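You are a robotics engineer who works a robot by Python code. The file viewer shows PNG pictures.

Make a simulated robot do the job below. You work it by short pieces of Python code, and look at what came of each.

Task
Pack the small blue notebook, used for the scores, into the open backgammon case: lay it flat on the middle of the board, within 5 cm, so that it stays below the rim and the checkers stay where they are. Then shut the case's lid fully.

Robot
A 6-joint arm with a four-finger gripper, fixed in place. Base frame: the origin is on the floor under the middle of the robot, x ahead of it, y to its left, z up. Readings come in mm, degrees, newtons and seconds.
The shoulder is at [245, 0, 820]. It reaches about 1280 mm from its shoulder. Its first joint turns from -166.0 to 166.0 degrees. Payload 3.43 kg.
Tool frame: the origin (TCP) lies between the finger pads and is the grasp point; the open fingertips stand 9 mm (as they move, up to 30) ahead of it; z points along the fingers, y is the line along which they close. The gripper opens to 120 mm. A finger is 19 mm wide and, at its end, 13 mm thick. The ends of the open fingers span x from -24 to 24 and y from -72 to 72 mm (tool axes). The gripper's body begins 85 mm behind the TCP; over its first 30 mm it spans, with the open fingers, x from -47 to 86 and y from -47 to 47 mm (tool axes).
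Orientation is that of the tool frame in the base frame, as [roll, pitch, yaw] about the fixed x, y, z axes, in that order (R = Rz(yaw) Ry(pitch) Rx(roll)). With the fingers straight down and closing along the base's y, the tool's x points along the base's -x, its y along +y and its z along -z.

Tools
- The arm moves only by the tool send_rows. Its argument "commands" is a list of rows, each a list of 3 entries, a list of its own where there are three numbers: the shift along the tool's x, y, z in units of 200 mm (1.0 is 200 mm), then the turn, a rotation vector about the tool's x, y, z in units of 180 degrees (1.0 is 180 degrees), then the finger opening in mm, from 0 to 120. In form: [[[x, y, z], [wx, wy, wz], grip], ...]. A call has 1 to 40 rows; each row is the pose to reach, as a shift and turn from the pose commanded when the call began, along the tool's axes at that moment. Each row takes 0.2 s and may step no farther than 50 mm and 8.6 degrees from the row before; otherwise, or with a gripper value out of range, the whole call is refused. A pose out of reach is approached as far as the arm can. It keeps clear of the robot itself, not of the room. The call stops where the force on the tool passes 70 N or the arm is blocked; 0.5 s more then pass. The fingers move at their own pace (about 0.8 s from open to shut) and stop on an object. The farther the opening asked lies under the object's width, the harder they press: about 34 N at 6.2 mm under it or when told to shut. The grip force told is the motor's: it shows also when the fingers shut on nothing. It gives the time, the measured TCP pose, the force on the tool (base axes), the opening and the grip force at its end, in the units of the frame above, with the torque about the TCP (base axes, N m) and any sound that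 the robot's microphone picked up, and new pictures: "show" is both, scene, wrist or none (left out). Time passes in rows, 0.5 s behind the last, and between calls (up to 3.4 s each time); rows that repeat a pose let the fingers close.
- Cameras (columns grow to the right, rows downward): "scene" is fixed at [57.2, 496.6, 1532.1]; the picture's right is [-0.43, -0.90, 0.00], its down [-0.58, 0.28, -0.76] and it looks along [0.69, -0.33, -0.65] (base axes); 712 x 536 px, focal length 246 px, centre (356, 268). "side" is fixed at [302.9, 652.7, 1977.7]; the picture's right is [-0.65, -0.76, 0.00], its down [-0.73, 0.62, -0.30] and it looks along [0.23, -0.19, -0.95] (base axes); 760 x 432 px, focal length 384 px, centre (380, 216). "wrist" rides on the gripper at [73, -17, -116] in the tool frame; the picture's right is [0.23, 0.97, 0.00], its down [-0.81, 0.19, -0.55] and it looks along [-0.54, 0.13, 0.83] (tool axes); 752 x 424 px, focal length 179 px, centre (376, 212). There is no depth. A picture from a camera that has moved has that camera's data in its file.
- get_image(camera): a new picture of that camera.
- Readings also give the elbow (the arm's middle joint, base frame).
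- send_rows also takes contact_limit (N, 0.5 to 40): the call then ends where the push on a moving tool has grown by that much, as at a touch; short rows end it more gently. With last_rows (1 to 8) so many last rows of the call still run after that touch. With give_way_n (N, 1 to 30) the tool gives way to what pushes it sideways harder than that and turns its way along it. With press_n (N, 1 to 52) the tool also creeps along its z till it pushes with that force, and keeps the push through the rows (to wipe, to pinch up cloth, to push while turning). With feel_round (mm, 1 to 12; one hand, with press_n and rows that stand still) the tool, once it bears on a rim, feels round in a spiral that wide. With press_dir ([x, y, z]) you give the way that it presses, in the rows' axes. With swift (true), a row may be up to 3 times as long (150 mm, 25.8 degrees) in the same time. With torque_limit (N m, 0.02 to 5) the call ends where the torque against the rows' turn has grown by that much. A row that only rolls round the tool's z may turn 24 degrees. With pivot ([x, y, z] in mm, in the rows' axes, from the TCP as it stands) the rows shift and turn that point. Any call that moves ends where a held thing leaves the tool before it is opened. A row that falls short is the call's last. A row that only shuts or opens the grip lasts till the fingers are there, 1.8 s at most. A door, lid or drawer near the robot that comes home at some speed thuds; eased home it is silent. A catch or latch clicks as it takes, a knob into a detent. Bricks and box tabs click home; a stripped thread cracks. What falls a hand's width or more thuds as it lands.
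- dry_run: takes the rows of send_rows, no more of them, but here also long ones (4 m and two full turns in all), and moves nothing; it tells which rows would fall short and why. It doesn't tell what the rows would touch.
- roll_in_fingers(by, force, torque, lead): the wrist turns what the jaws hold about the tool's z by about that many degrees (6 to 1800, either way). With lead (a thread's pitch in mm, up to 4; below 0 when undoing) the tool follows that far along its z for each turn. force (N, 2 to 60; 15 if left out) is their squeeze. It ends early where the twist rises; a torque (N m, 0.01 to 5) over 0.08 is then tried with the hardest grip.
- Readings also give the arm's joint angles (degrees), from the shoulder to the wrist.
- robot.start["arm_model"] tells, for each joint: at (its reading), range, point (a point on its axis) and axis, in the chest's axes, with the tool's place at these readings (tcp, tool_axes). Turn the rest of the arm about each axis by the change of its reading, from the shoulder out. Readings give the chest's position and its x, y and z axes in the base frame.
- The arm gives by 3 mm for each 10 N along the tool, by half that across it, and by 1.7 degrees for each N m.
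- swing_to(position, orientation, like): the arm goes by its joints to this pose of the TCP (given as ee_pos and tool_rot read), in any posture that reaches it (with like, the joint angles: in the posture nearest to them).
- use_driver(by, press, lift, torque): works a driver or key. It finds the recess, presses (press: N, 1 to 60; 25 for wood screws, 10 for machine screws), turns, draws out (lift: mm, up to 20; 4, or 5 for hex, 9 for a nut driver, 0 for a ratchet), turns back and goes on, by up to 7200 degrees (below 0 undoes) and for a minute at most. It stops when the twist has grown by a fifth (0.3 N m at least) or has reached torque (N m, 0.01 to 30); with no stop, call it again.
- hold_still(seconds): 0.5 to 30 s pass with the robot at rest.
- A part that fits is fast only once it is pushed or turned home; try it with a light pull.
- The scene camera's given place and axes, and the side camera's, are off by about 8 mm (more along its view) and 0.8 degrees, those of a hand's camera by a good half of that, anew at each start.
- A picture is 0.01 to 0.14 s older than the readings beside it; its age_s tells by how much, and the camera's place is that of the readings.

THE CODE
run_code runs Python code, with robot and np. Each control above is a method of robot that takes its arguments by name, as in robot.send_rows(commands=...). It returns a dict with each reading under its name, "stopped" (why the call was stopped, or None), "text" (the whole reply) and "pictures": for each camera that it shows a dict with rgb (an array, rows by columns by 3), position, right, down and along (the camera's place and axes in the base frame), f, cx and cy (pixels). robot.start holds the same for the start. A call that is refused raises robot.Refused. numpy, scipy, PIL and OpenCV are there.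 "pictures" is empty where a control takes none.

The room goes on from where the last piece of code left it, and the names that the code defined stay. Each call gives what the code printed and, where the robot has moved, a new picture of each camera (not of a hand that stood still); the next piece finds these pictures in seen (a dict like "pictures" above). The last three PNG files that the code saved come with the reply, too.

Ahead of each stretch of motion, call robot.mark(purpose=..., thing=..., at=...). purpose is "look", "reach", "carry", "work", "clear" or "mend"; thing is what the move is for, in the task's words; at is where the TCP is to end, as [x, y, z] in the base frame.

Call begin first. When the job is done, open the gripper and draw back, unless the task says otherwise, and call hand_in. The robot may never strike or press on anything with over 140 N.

Request:
begin()

```text
The code runs in /workdir/runs/start0.
clock: 0.0
ee_pos: [538.9, 171.8, 1329.6]
tool_rot: [180.0, 0.0, -179.9]
contact_force: [-0.3, 0.8, -0.1]
torque: [0.02, -0.01, -0.02]
opening: 119.7
grip_force: 0.1
joint angles: [-27.9, -11.1, 0.0, 55.0, 0.6, 90.8, 27.9]
elbow: [159.5, -44.9, 1306.9]
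chest position: [228.4, 0.6, 825.3]
chest axes: [[0.9998, -0.0004, 0.019], [0.0004, 1.0, 0.0], [-0.019, 0.0, 0.9998]]
at 0 s; pictures: scene, wrist, side
```

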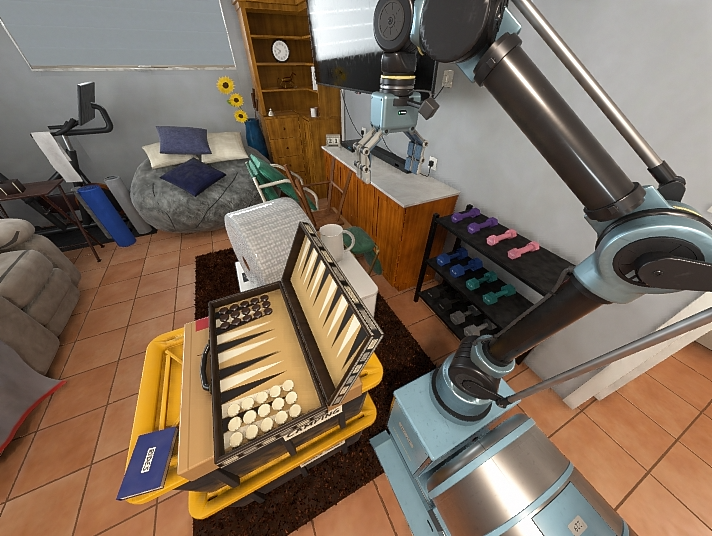

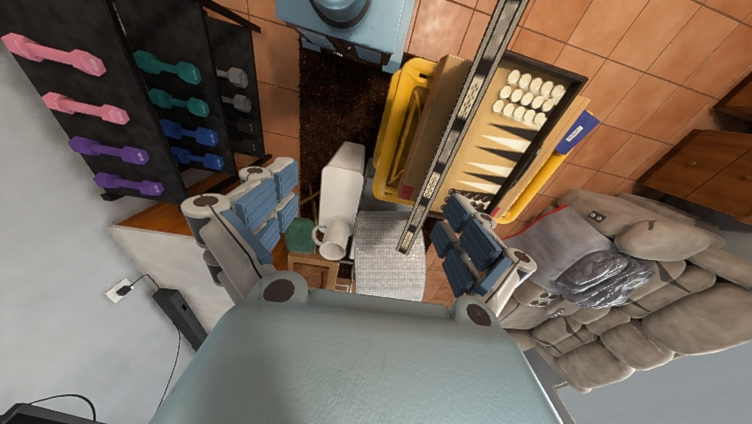

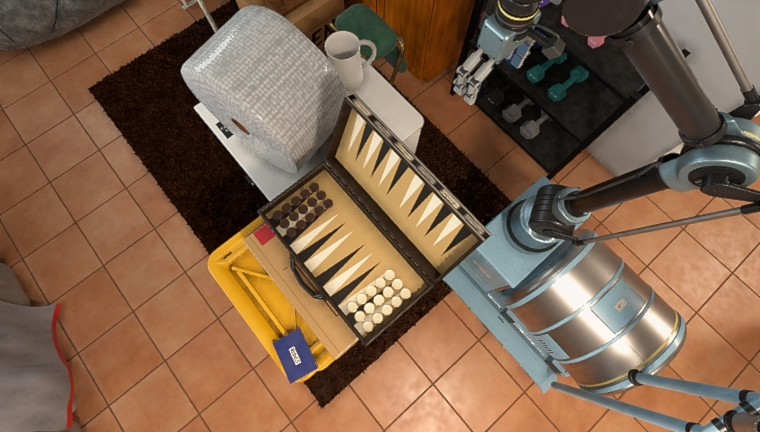

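```python
from PIL import Image
import json
print(robot.start.keys())
print(robot.start['text'])
print(robot.start['arm_model'])
P=robot.start['pictures']
for k,v in P.items():
    print(k,{a:b for a,b in v.items() if a!='rgb'})
def crop(p,box,s,name):
    im=Image.fromarray(p['rgb']).crop(box); im=im.resize((im.width*s,im.height*s),Image.LANCZOS); im.save(name)
crop(P['scene'],(100,200,400,530),4,'a.png')
crop(P['side'],(190,80,510,400),4,'b.png')
crop(P['wrist'],(360,0,620,270),4,'c.png')
```

```text
dict_keys(['stopped', 'text', 'clock', 'ee_pos', 'tool_rot', 'contact_force', 'torque', 'opening', 'grip_force', 'joint angles', 'elbow', 'chest position', 'chest axes', 'pictures', 'arm_model'])
clock: 0.0
ee_pos: [538.9, 171.8, 1329.6]
tool_rot: [180.0, 0.0, -179.9]
contact_force: [-0.3, 0.8, -0.1]
torque: [0.02, -0.01, -0.02]
opening: 119.7
grip_force: 0.1
joint angles: [-27.9, -11.1, 0.0, 55.0, 0.6, 90.8, 27.9]
elbow: [159.5, -44.9, 1306.9]
chest position: [228.4, 0.6, 825.3]
chest axes: [[0.9998, -0.0004, 0.019], [0.0004, 1.0, 0.0], [-0.019, 0.0, 0.9998]]
{'at': [-27.9, -11.15, 0.0, 55.02, 0.57, 90.81, 27.92], 'range': [[-164.0, 164.0], [-52.0, 84.0], [0.0, 0.0], [28.0, 167.0], [-164.0, 164.0], [-115.0, 115.0], [-172.0, 172.0]], 'point': [[12.5, 0.0, -166.1], [15.5, 0.0, -6.1], [-7.2, -13.5, 141.0], [-60.3, -45.1, 484.2], [264.4, 124.3, 731.3], [352.8, 171.1, 729.6], [350.4, 171.2, 664.7]], 'axis': [[-0.019, 0.0, -0.9998], [0.0, 0.0, 0.0], [0.0, 0.0, 0.0], [0.0, 0.0, 0.0], [0.8836, 0.4679, -0.0168], [-0.4676, 0.8837, 0.0189], [-0.0362, 0.0022, -0.9993]], 'slides': [False, False, False, False, False, False, False], 'tcp': [344.0, 171.6, 486.8], 'tool_axes': [[-0.9993, 0.0003, 0.0362], [0.0004, 1.0, 0.0022], [-0.0362, 0.0022, -0.9993]]}
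scene {'position': array([  57.2,  496.6, 1532.1]), 'right': array([-0.4285, -0.9036,  0.    ]), 'down': array([-0.5828,  0.2763, -0.7642]), 'along': array([ 0.6905, -0.3274, -0.645 ]), 'f': 245.7, 'cx': 356.0, 'cy': 268.0, 'age_s': 0.043}
wrist {'position': array([ 466.1,  155.6, 1447.2]), 'right': array([-0.2303,  0.9731,  0.0022]), 'down': array([0.8099, 0.1904, 0.5548]), 'along': array([ 0.5395,  0.1296, -0.832 ]), 'f': 179.4, 'cx': 376.0, 'cy': 212.0, 'age_s': 0.029}
side {'position': array([ 302.9,  652.7, 1977.7]), 'right': array([-0.6491, -0.7607,  0.    ]), 'down': array([-0.7265,  0.6198, -0.2968]), 'along': array([ 0.2258, -0.1926, -0.955 ]), 'f': 384.0, 'cx': 380.0, 'cy': 216.0, 'age_s': 0.025}
at 0 s; pictures: a.png, b.png, c.png
```

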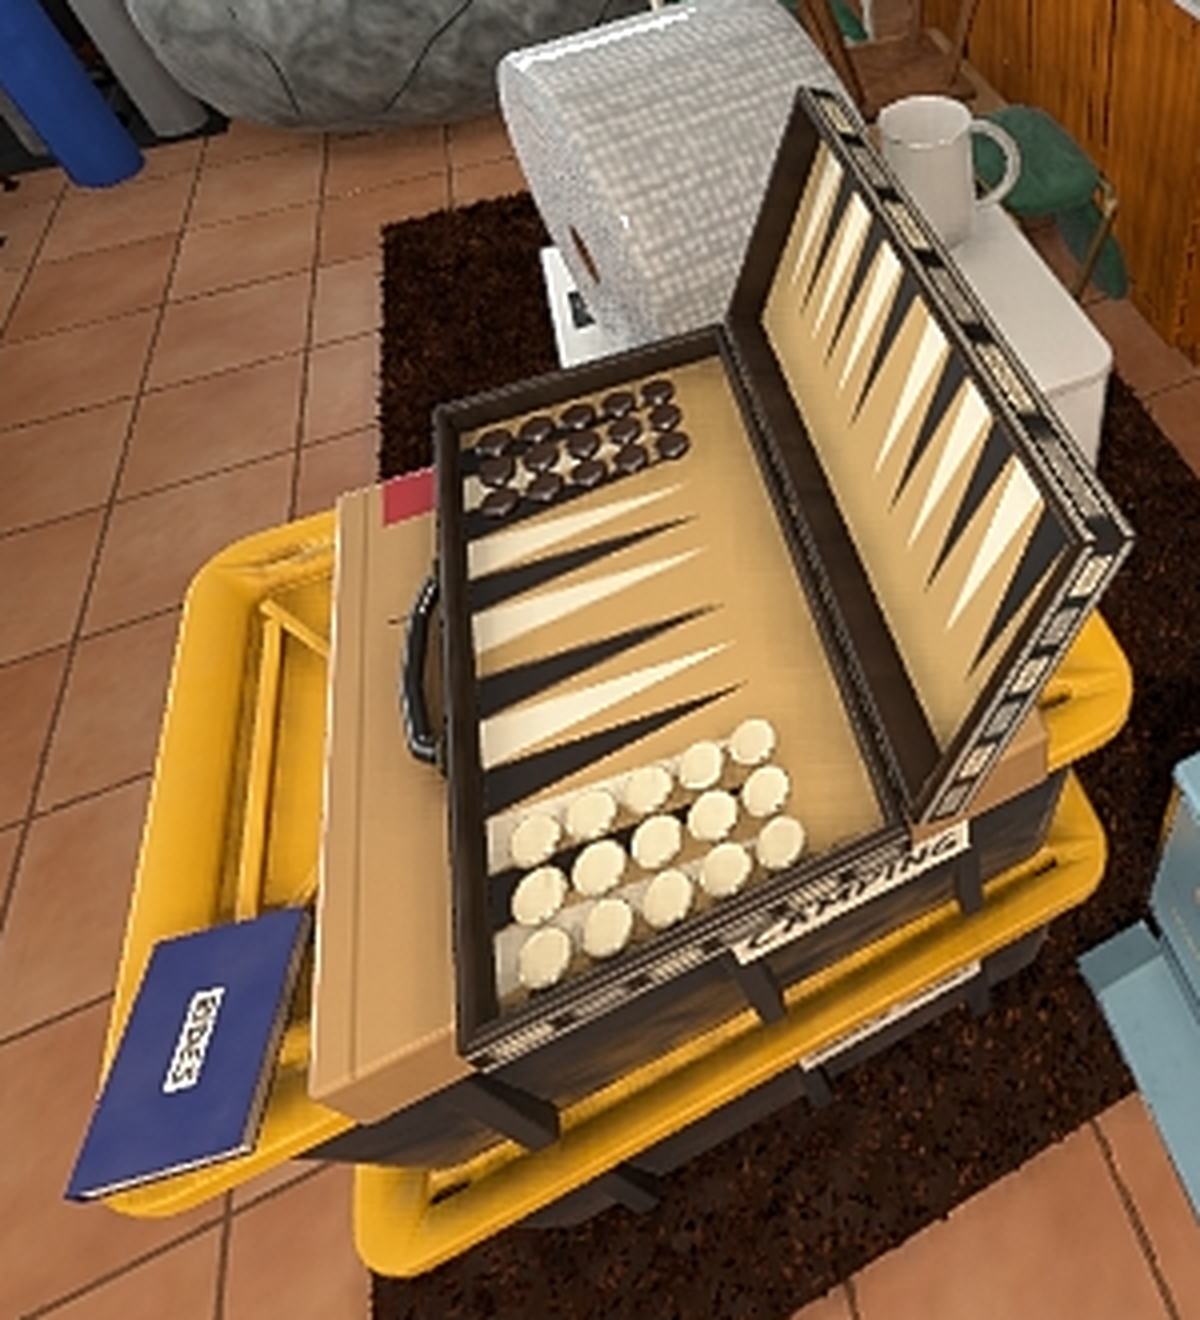

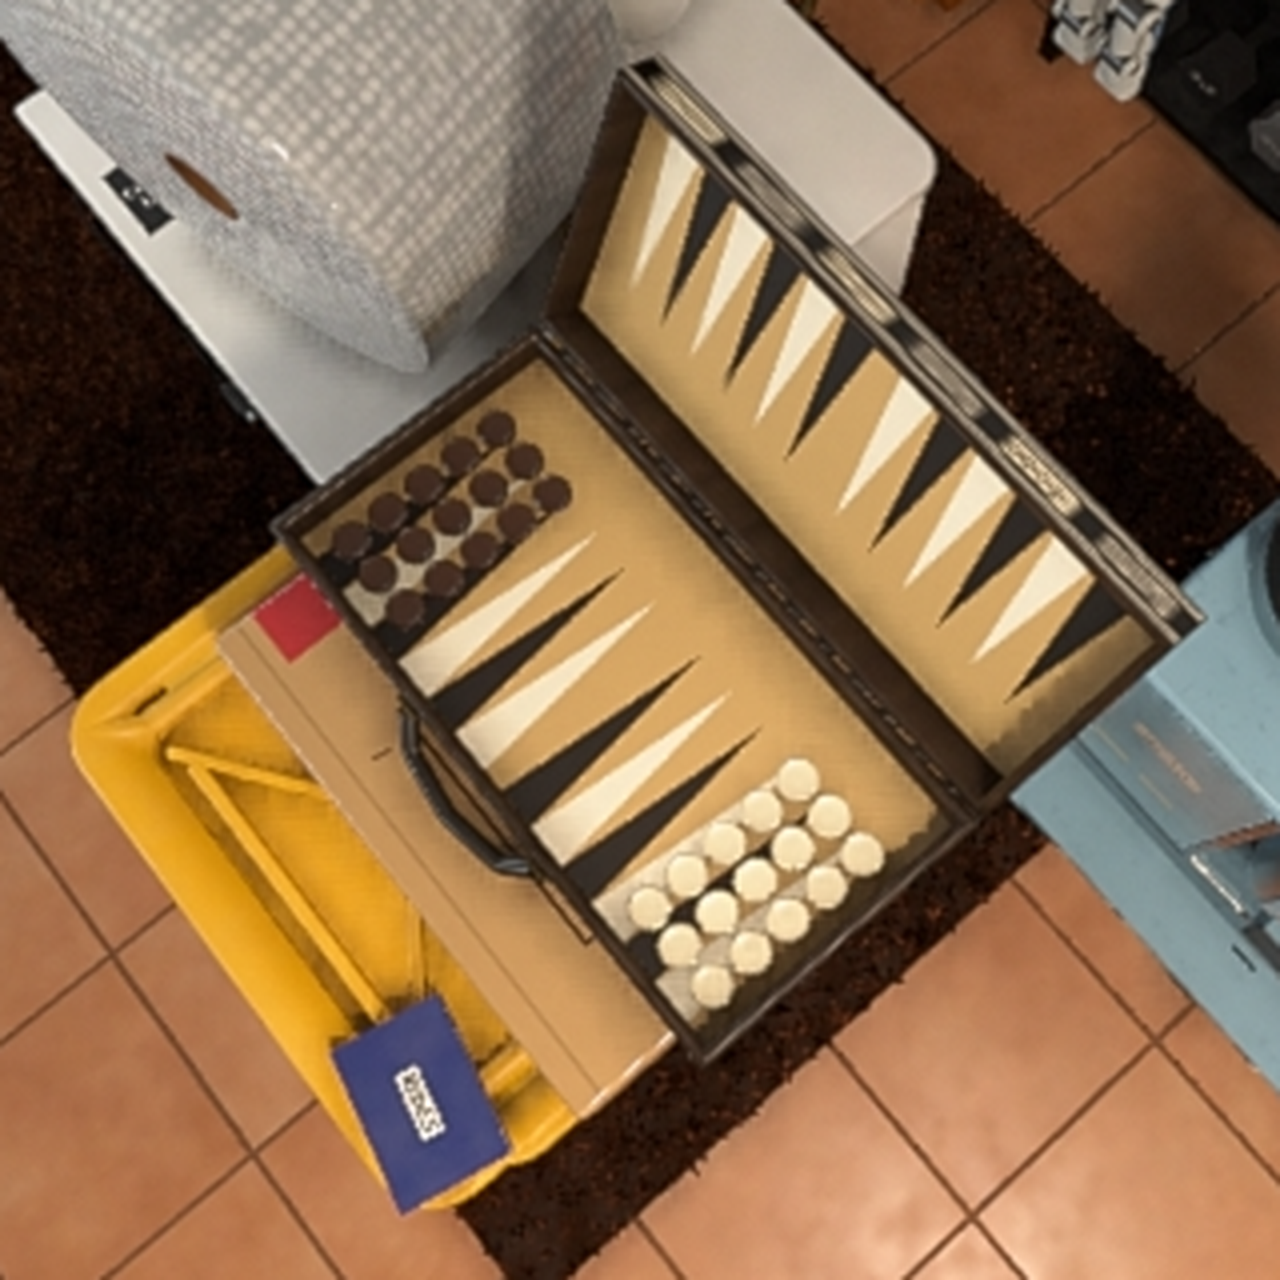

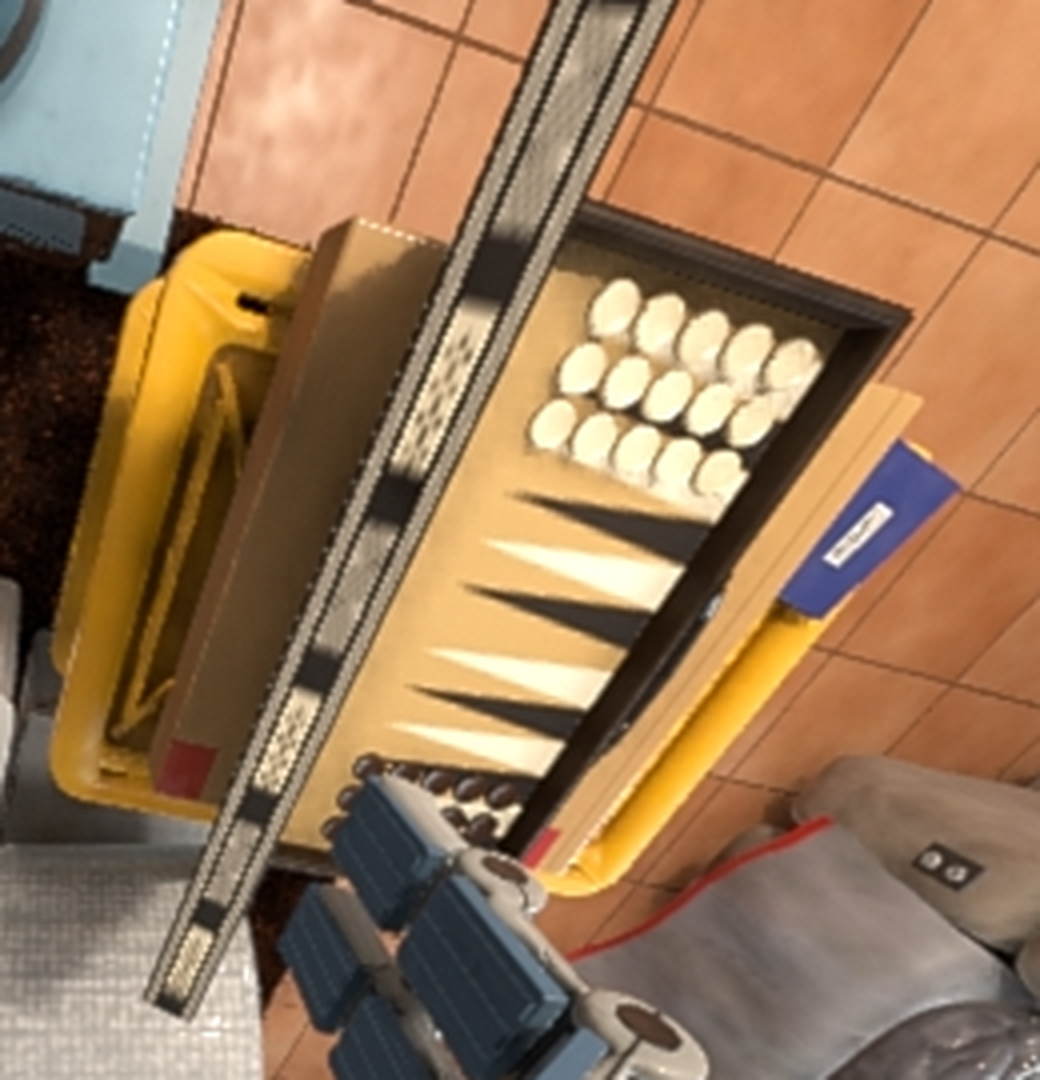

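```python
def ray(p,uv):
    d=p['along']+p['right']*(uv[0]-p['cx'])/p['f']+p['down']*(uv[1]-p['cy'])/p['f']
    return np.array(p['position'],float),d/np.linalg.norm(d)
def tri(obs):
    A=np.zeros((3,3));b=np.zeros(3)
    rs=[ray(p,uv) for p,uv in obs]
    for o,d in rs:
        M=np.eye(3)-np.outer(d,d);A+=M;b+=M@o
    x=np.linalg.solve(A,b)
    return x,[round(float(np.linalg.norm(np.cross(x-o,d))),1) for o,d in rs]
def proj(p,X):
    v=np.array(X,float)-p['position']
    return np.array([p['cx']+p['f']*(v@p['right'])/(v@p['along']),p['cy']+p['f']*(v@p['down'])/(v@p['along'])])
def onz(p,uv,z):
    o,d=ray(p,uv);return o+d*(z-o[2])/d[2]
sc=lambda u,v:(P['scene'],(100+u/4,200+v/4))
sd=lambda u,v:(P['side'],(190+u/4,80+v/4))
wr=lambda u,v:(P['wrist'],(360+u/4,0+v/4))
pts={'nA':[sc(155,945),sd(332,1050),wr(820,620)],'nB':[sc(308,908),sd(436,995)],'nC':[sc(245,1150),sd(512,1150),wr(900,440)],'nD':[sc(68,1195),sd(402,1213),wr(962,487)],
'ff':[sc(436,408),sd(272,525)],'fn':[sc(462,1055),sd(705,1062),wr(912,313)],'bf':[sc(725,322),sd(540,325)],'bn':[sc(912,828),sd(978,818)],
'lfi':[sc(802,88),sd(622,70),wr(192,1020)],'lfo':[sc(835,90),sd(655,57),wr(143,998)],'lni':[sc(1090,545),sd(1175,645)],'lno':[sc(1135,537),sd(1203,620)],
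'w1':[sc(752,740),sd(797,779),wr(553,424)],'w5':[sc(535,838),sd(650,908),wr(722,473)],'w11':[sc(781,840),sd(862,854),wr(617,307)],'w15':[sc(545,957),sd(712,986),wr(795,362)],
'd1':[sc(657,392),sd(497,428)],'d5':[sc(496,441),sd(350,540)],'d11':[sc(672,443),sd(552,493),wr(367,768)]}
for k,o in pts.items():
    x,e=tri(o);print(k,x.round(0),e, tri(o[:2])[0].round(0))
crop(P['scene'],(105,410,205,520),10,'a.png')
crop(P['side'],(255,310,345,400),12,'b.png')
crop(P['wrist'],(540,90,620,170),12,'c.png')
```

```text
nA [496. 918. 758.] [14.3, 6.5, 8.9] [487. 910. 791.]
nB [472. 828. 782.] [4.6, 4.6] [472. 828. 782.]
nC [352. 857. 759.] [9.2, 5.2, 4.6] [348. 852. 782.]
nD [371. 944. 759.] [11.4, 4.6, 7.6] [366. 936. 788.]
ff [805. 707. 887.] [7.0, 7.0] [805. 707. 887.]
fn [307. 705. 857.] [11.9, 5.8, 6.9] [303. 703. 886.]
bf [805. 454. 889.] [6.6, 6.6] [805. 454. 889.]
bn [306. 451. 883.] [4.8, 4.8] [306. 451. 883.]
lfi [ 821.  337. 1098.] [11.3, 5.5, 7.7] [ 811.  343. 1112.]
lfo [ 825.  306. 1083.] [14.0, 4.0, 10.9] [ 810.  316. 1104.]
lni [ 305.  338. 1108.] [4.1, 4.1] [ 305.  338. 1108.]
lno [ 305.  311. 1098.] [4.1, 4.1] [ 305.  311. 1098.]
w1 [418. 524. 834.] [11.8, 4.3, 7.8] [411. 528. 864.]
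w5 [416. 667. 837.] [10.6, 4.5, 6.6] [409. 666. 864.]
w11 [346. 523. 835.] [10.4, 4.2, 6.6] [341. 527. 866.]
w15 [344. 667. 835.] [10.4, 4.2, 6.8] [340. 667. 862.]
d1 [769. 529. 861.] [7.6, 7.6] [769. 529. 861.]
d5 [769. 669. 861.] [6.2, 6.2] [769. 669. 861.]
d11 [714. 524. 832.] [14.5, 5.1, 10.0] [699. 529. 863.]
at 0 s; pictures: a.png, b.png, c.png
```

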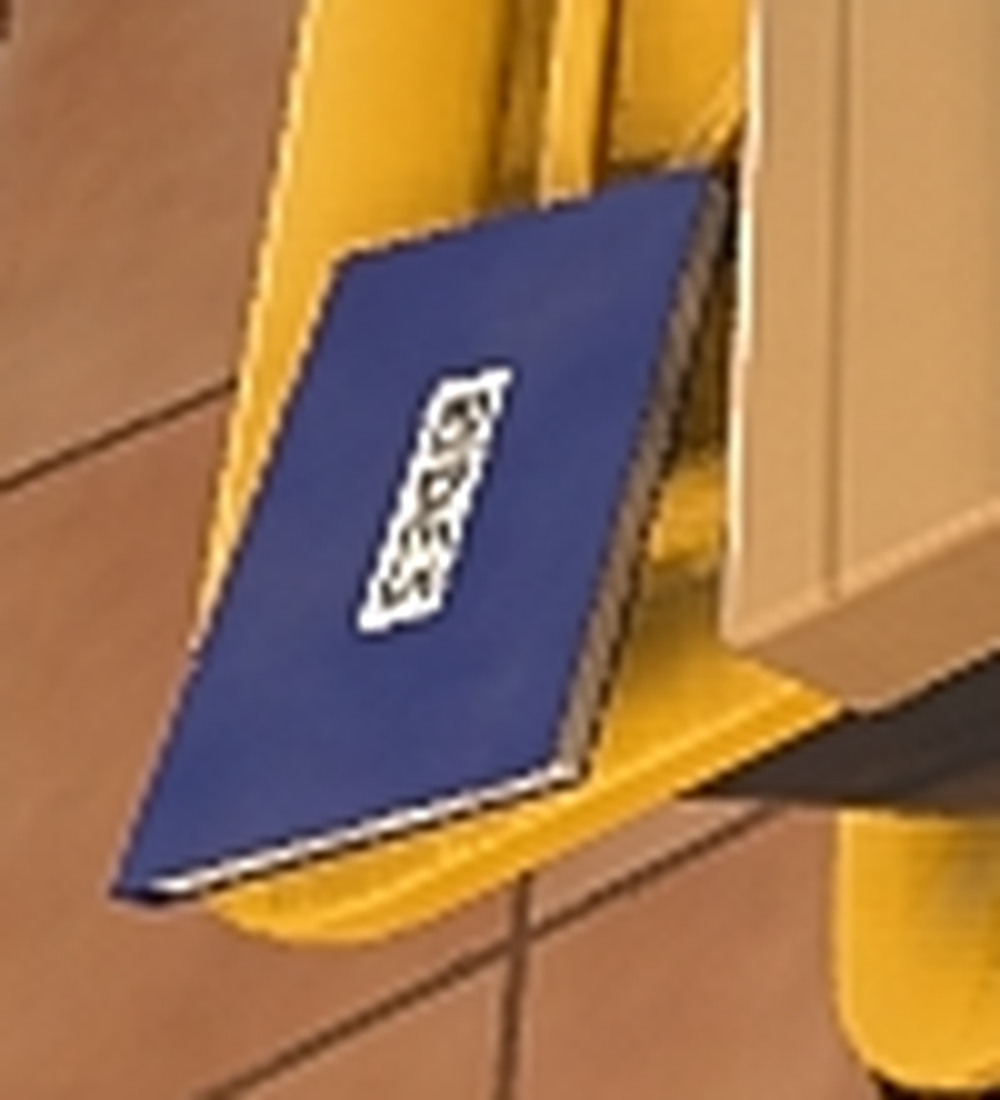

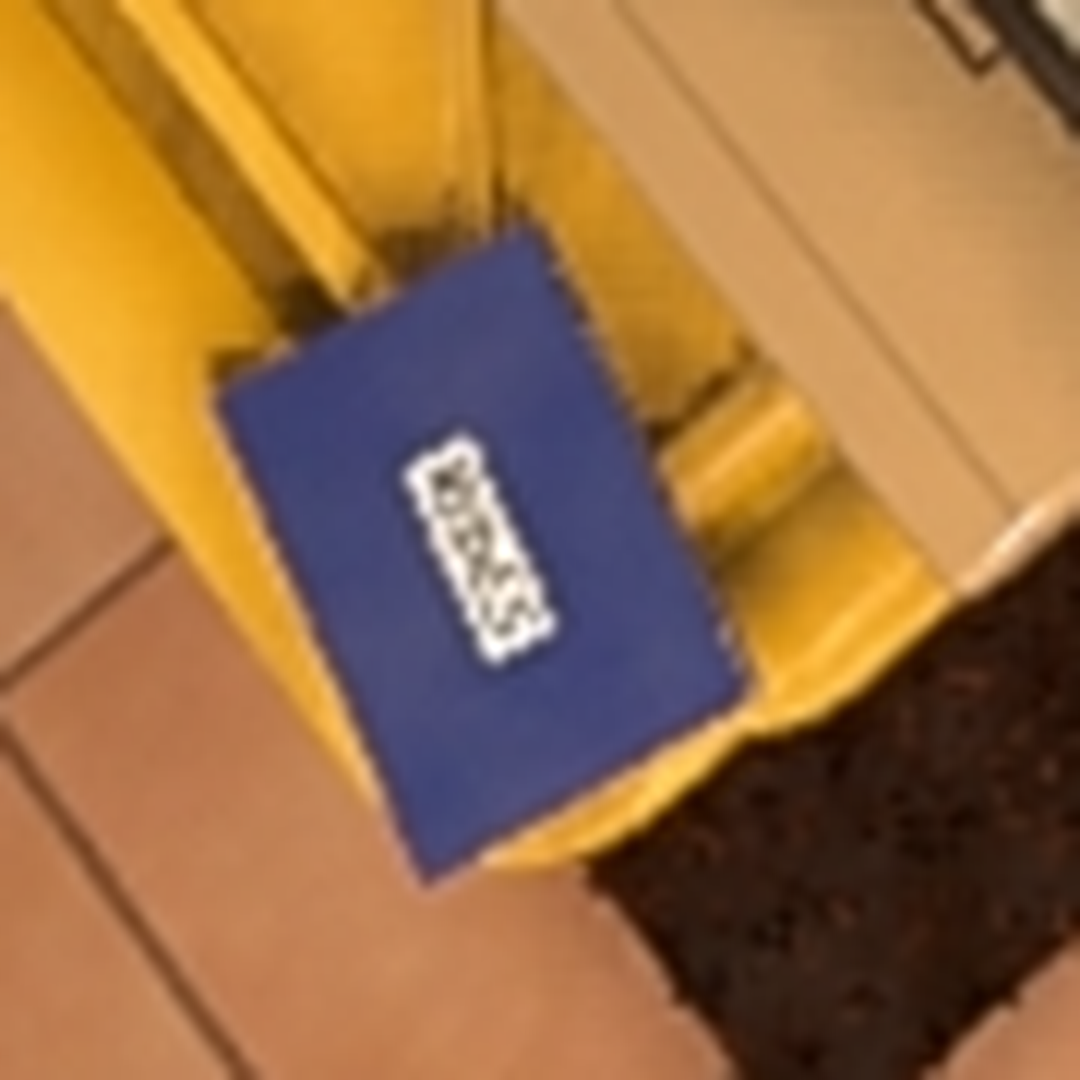

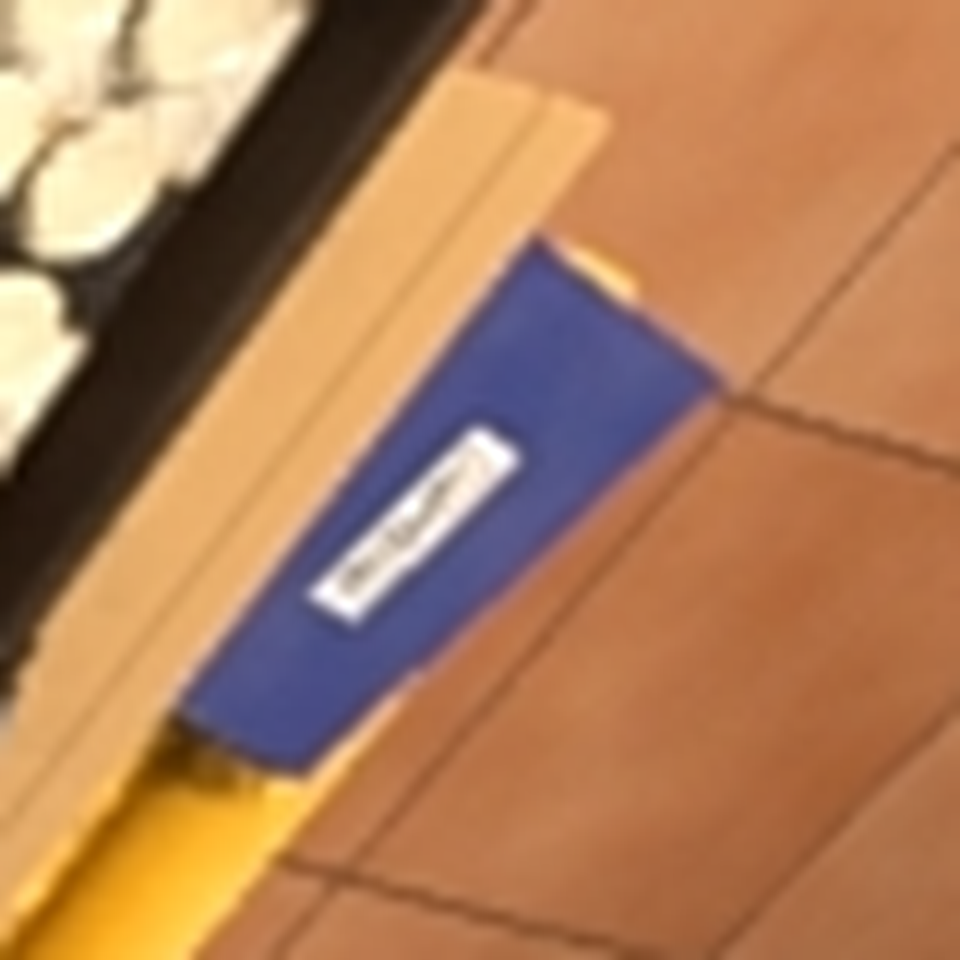

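```python
from PIL import ImageDraw
am=robot.start['arm_model']
Cp=np.array(robot.start['chest position']);Ca=np.array(robot.start['chest axes'])
J=[Cp+np.array(p)@Ca for p in am['point']]+[Cp+np.array(am['tcp'])@Ca, np.array(robot.start['ee_pos'])]
print(np.round(J,1))
def crop(p,box,s,name,pts=(),lines=()):
    im=Image.fromarray(p['rgb']).crop(box); im=im.resize((int(im.width*s),int(im.height*s)),Image.LANCZOS)
    d=ImageDraw.Draw(im)
    f=lambda X:tuple((proj(p,X)-np.array(box[:2]))*s)
    for i,X in enumerate(pts):
        u,v=f(X);d.ellipse([u-3,v-3,u+3,v+3],fill=(255,0,0));d.text((u+5,v),str(i),fill=(0,255,0))
    for L in lines:
        d.line([f(X) for X in L],fill=(0,255,0),width=1)
    im.save(name)
crop(P['scene'],(330,0,712,460),3,'a.png',J)
crop(P['side'],(430,0,760,330),4,'b.png',J)
crop(P['wrist'],(0,0,752,424),2,'c.png',J[-2:])
```

```text
[[ 2.4410e+02  6.0000e-01  6.5950e+02]
 [ 2.4400e+02  6.0000e-01  8.1950e+02]
 [ 2.1850e+02 -1.2900e+01  9.6610e+02]
 [ 1.5890e+02 -4.4500e+01  1.3083e+03]
 [ 4.7890e+02  1.2480e+02  1.5615e+03]
 [ 5.6730e+02  1.7160e+02  1.5615e+03]
 [ 5.6620e+02  1.7170e+02  1.4965e+03]
 [ 5.6320e+02  1.7210e+02  1.3185e+03]
 [ 5.3890e+02  1.7180e+02  1.3296e+03]]
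at 0 s; pictures: a.png, b.png, c.png
```

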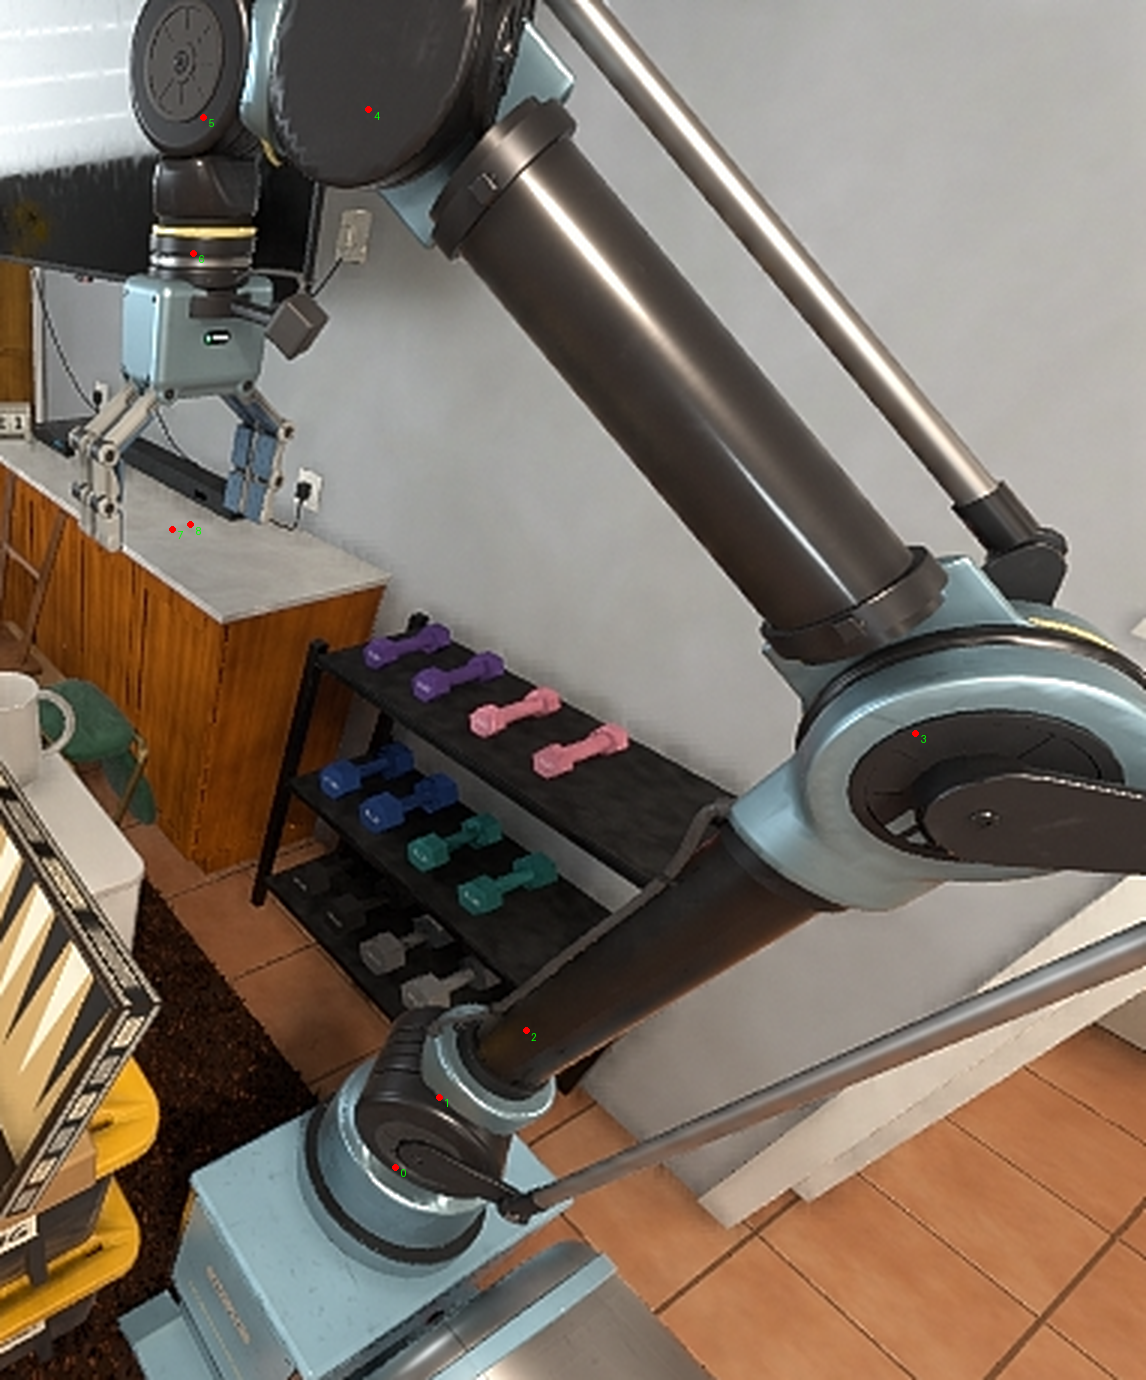

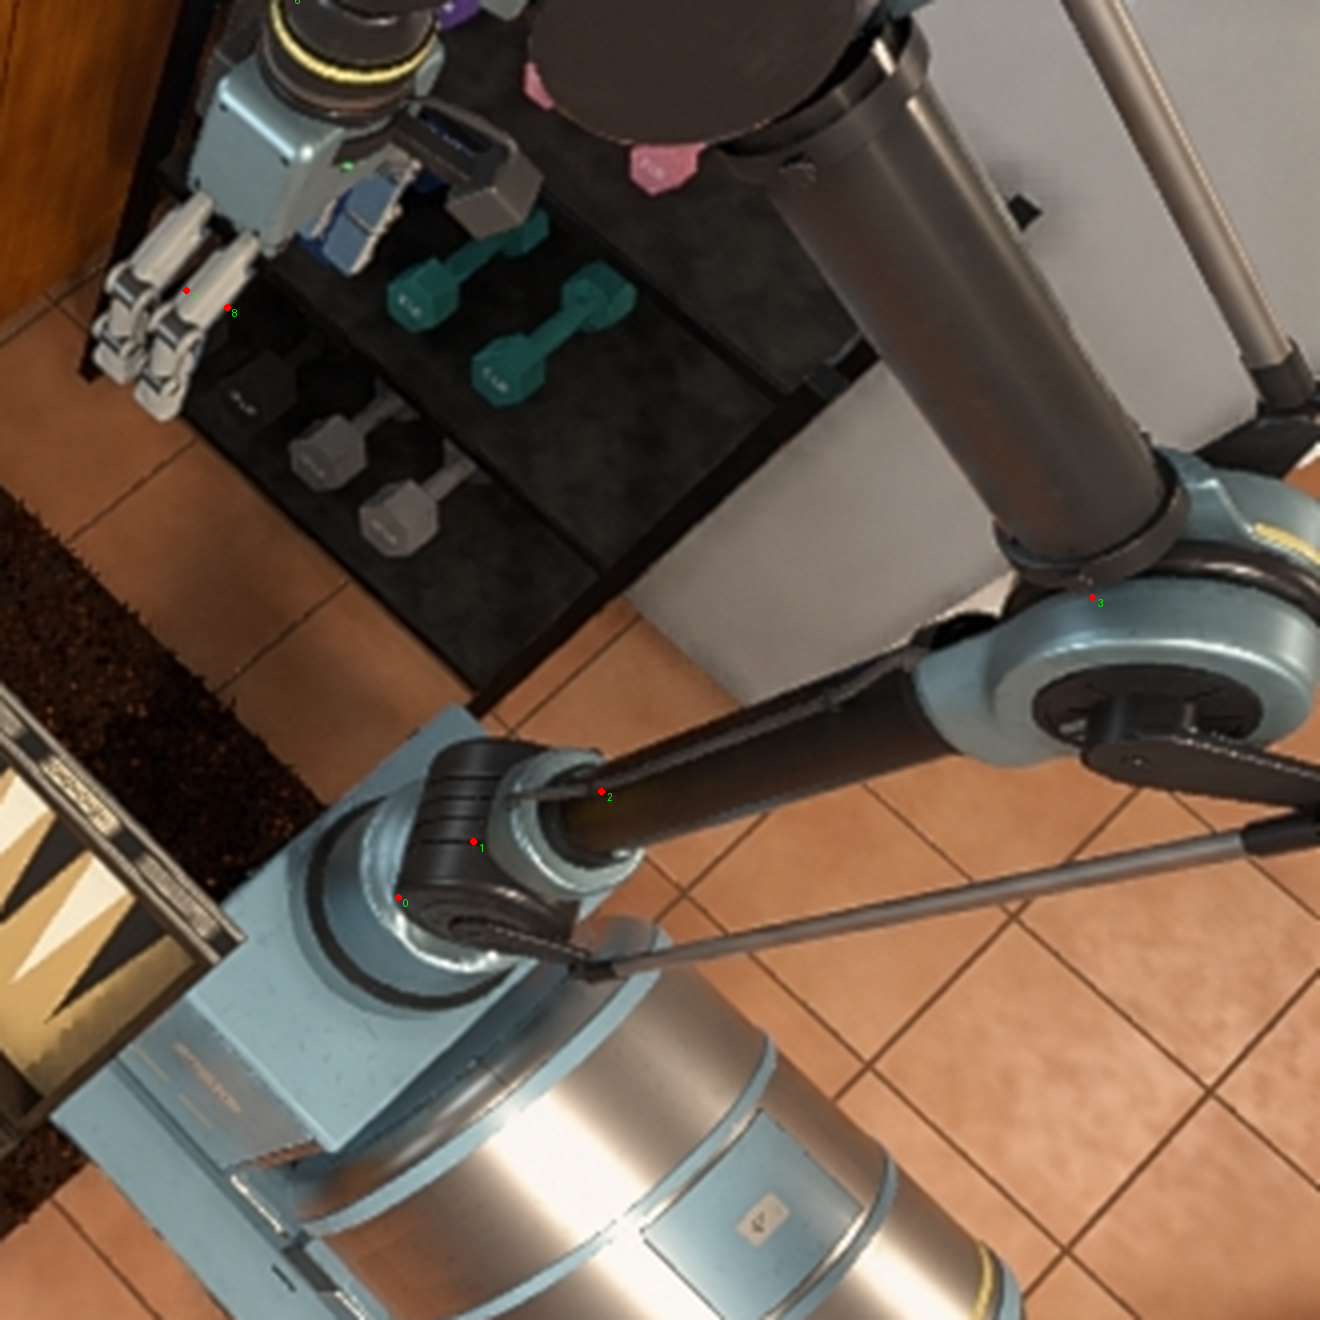

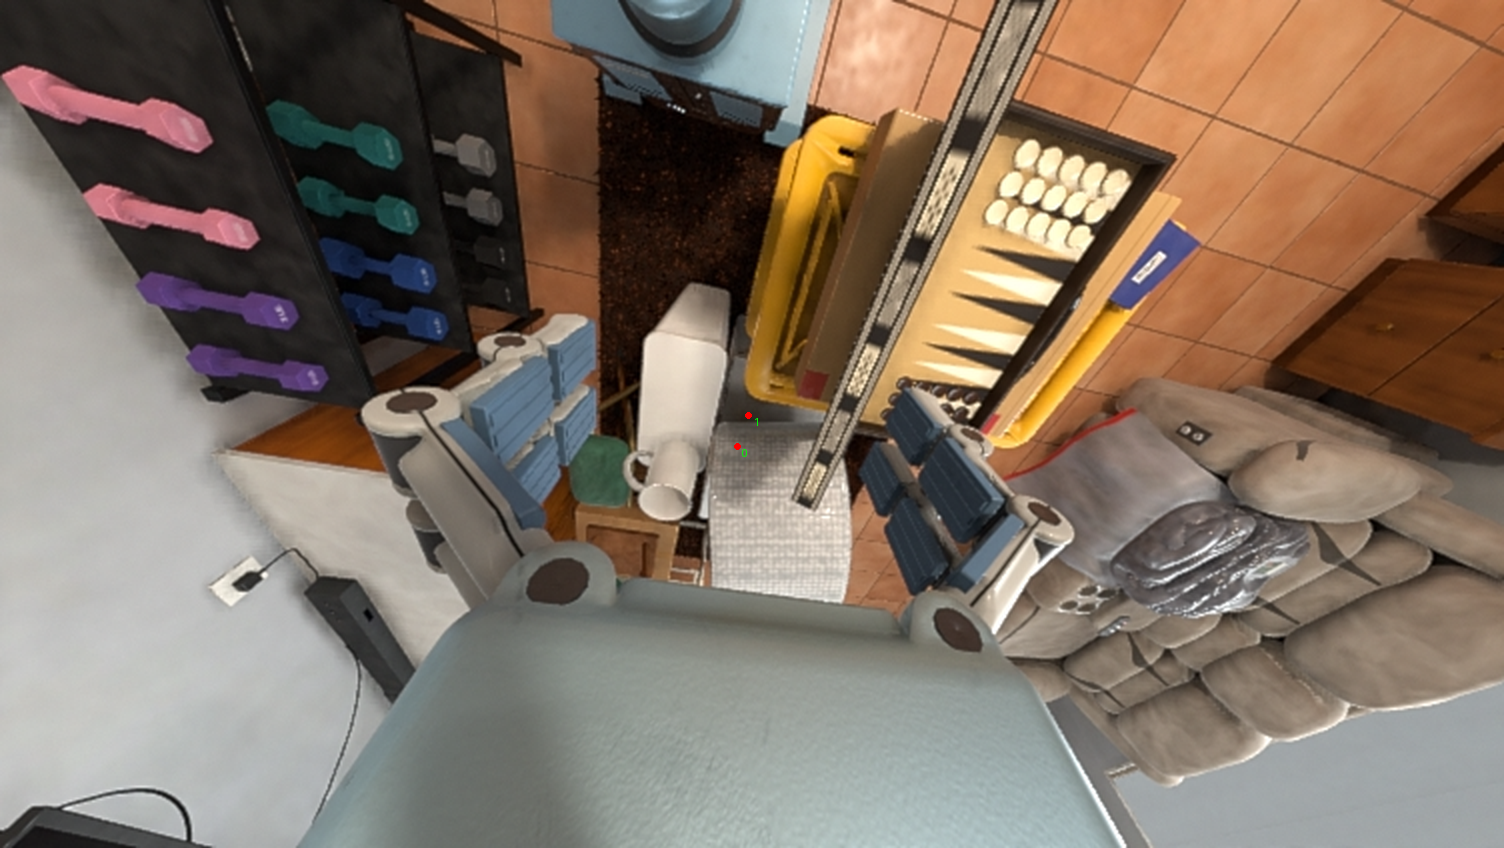

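```python
S0=J[1].copy()
Jr=[Cp+(j-S0)@Ca for j in J[:8]]
print(np.round(Jr,1))
def dline(o_d,a,b):
    o,d=o_d;n=np.cross(d,b-a);n/=np.linalg.norm(n);return (a-o)@n
def dpt(o_d,a):
    o,d=o_d;return np.linalg.norm(np.cross(a-o,d))
s3=lambda u,v:(P['scene'],(330+u/3,v/3)); s4=lambda u,v:(P['side'],(430+u/4,v/4))
print('forearm scene',[dline(ray(*s3(*q)),Jr[3],Jr[4]).round(0) for q in [(462,258),(775,625),(575,140),(910,548)]])
print('forearm side',[dline(ray(*s4(*q)),Jr[3],Jr[4]).round(0) for q in [(765,190),(1003,520),(930,80),(1145,450)]])
print('upper scene',[dline(ray(*s3(*q)),Jr[1],Jr[3]).round(0) for q in [(500,1020),(720,835),(555,1075),(815,915)]])
print('upper side',[dline(ray(*s4(*q)),Jr[1],Jr[3]).round(0) for q in [(620,760),(900,645),(640,845),(940,755)]])
lat=np.cross([0,0,1],Jr[4]-Jr[3]);lat/=np.linalg.norm(lat)
for nm,o in {'elbow hub':[s3(985,818),s4(1137,762)],'sh hub':[s3(420,1158),s4(470,930)]}.items():
    x,e=tri(o);print(nm,x.round(0),e,((x-Jr[3])@lat).round(0))
print('elbow sil',[dpt(ray(*s3(*q)),Jr[3]).round(0) for q in [(797,740),(1000,625),(1020,875),(770,650)]],[dpt(ray(*s4(*q)),Jr[3]).round(0) for q in [(1000,610),(1250,470),(1000,765)]])
print('wrist housing',[dpt(ray(*s3(*q)),Jr[4]).round(0) for q in [(270,90),(350,188),(470,140),(535,20),(432,245),(573,85)]])
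print('wrist',[dpt(ray(*s3(*q)),Jr[5]).round(0) for q in [(130,70),(165,155)]], [dline(ray(*s3(*q)),Jr[5],Jr[7]).round(0) for q in [(153,200),(260,200),(150,250),(257,250)]])
crop(P['scene'],(330,0,712,460),3,'a.png',Jr)
crop(P['scene'],(0,200,440,536),3.5,'b.png')
crop(P['side'],(0,0,600,432),2.6,'c.png',Jr)
```

```text
[[ 2.3150e+02  6.0000e-01  6.6530e+02]
 [ 2.2840e+02  6.0000e-01  8.2530e+02]
 [ 2.0010e+02 -1.2900e+01  9.7140e+02]
 [ 1.3400e+02 -4.4400e+01  1.3123e+03]
 [ 4.4920e+02  1.2470e+02  1.5716e+03]
 [ 5.3760e+02  1.7140e+02  1.5733e+03]
 [ 5.3770e+02  1.7150e+02  1.5083e+03]
 [ 5.3810e+02  1.7190e+02  1.3303e+03]]
forearm scene [np.float64(30.0), np.float64(29.0), np.float64(-28.0), np.float64(-26.0)]
forearm side [np.float64(24.0), np.float64(21.0), np.float64(-33.0), np.float64(-32.0)]
upper scene [np.float64(35.0), np.float64(42.0), np.float64(-22.0), np.float64(-22.0)]
upper side [np.float64(32.0), np.float64(35.0), np.float64(-27.0), np.float64(-29.0)]
elbow hub [ 103.   27. 1320.] [5.1, 5.1] 78.0
sh hub [200.  74. 844.] [4.3, 4.3] 73.0
elbow sil [np.float64(67.0), np.float64(62.0), np.float64(62.0), np.float64(99.0)] [np.float64(56.0), np.float64(77.0), np.float64(83.0)]
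wrist housing [np.float64(71.0), np.float64(47.0), np.float64(40.0), np.float64(51.0), np.float64(71.0), np.float64(72.0)]
wrist [np.float64(59.0), np.float64(47.0)] [np.float64(-43.0), np.float64(21.0), np.float64(-43.0), np.float64(23.0)]
at 0 s; pictures: a.png, b.png, c.png
```

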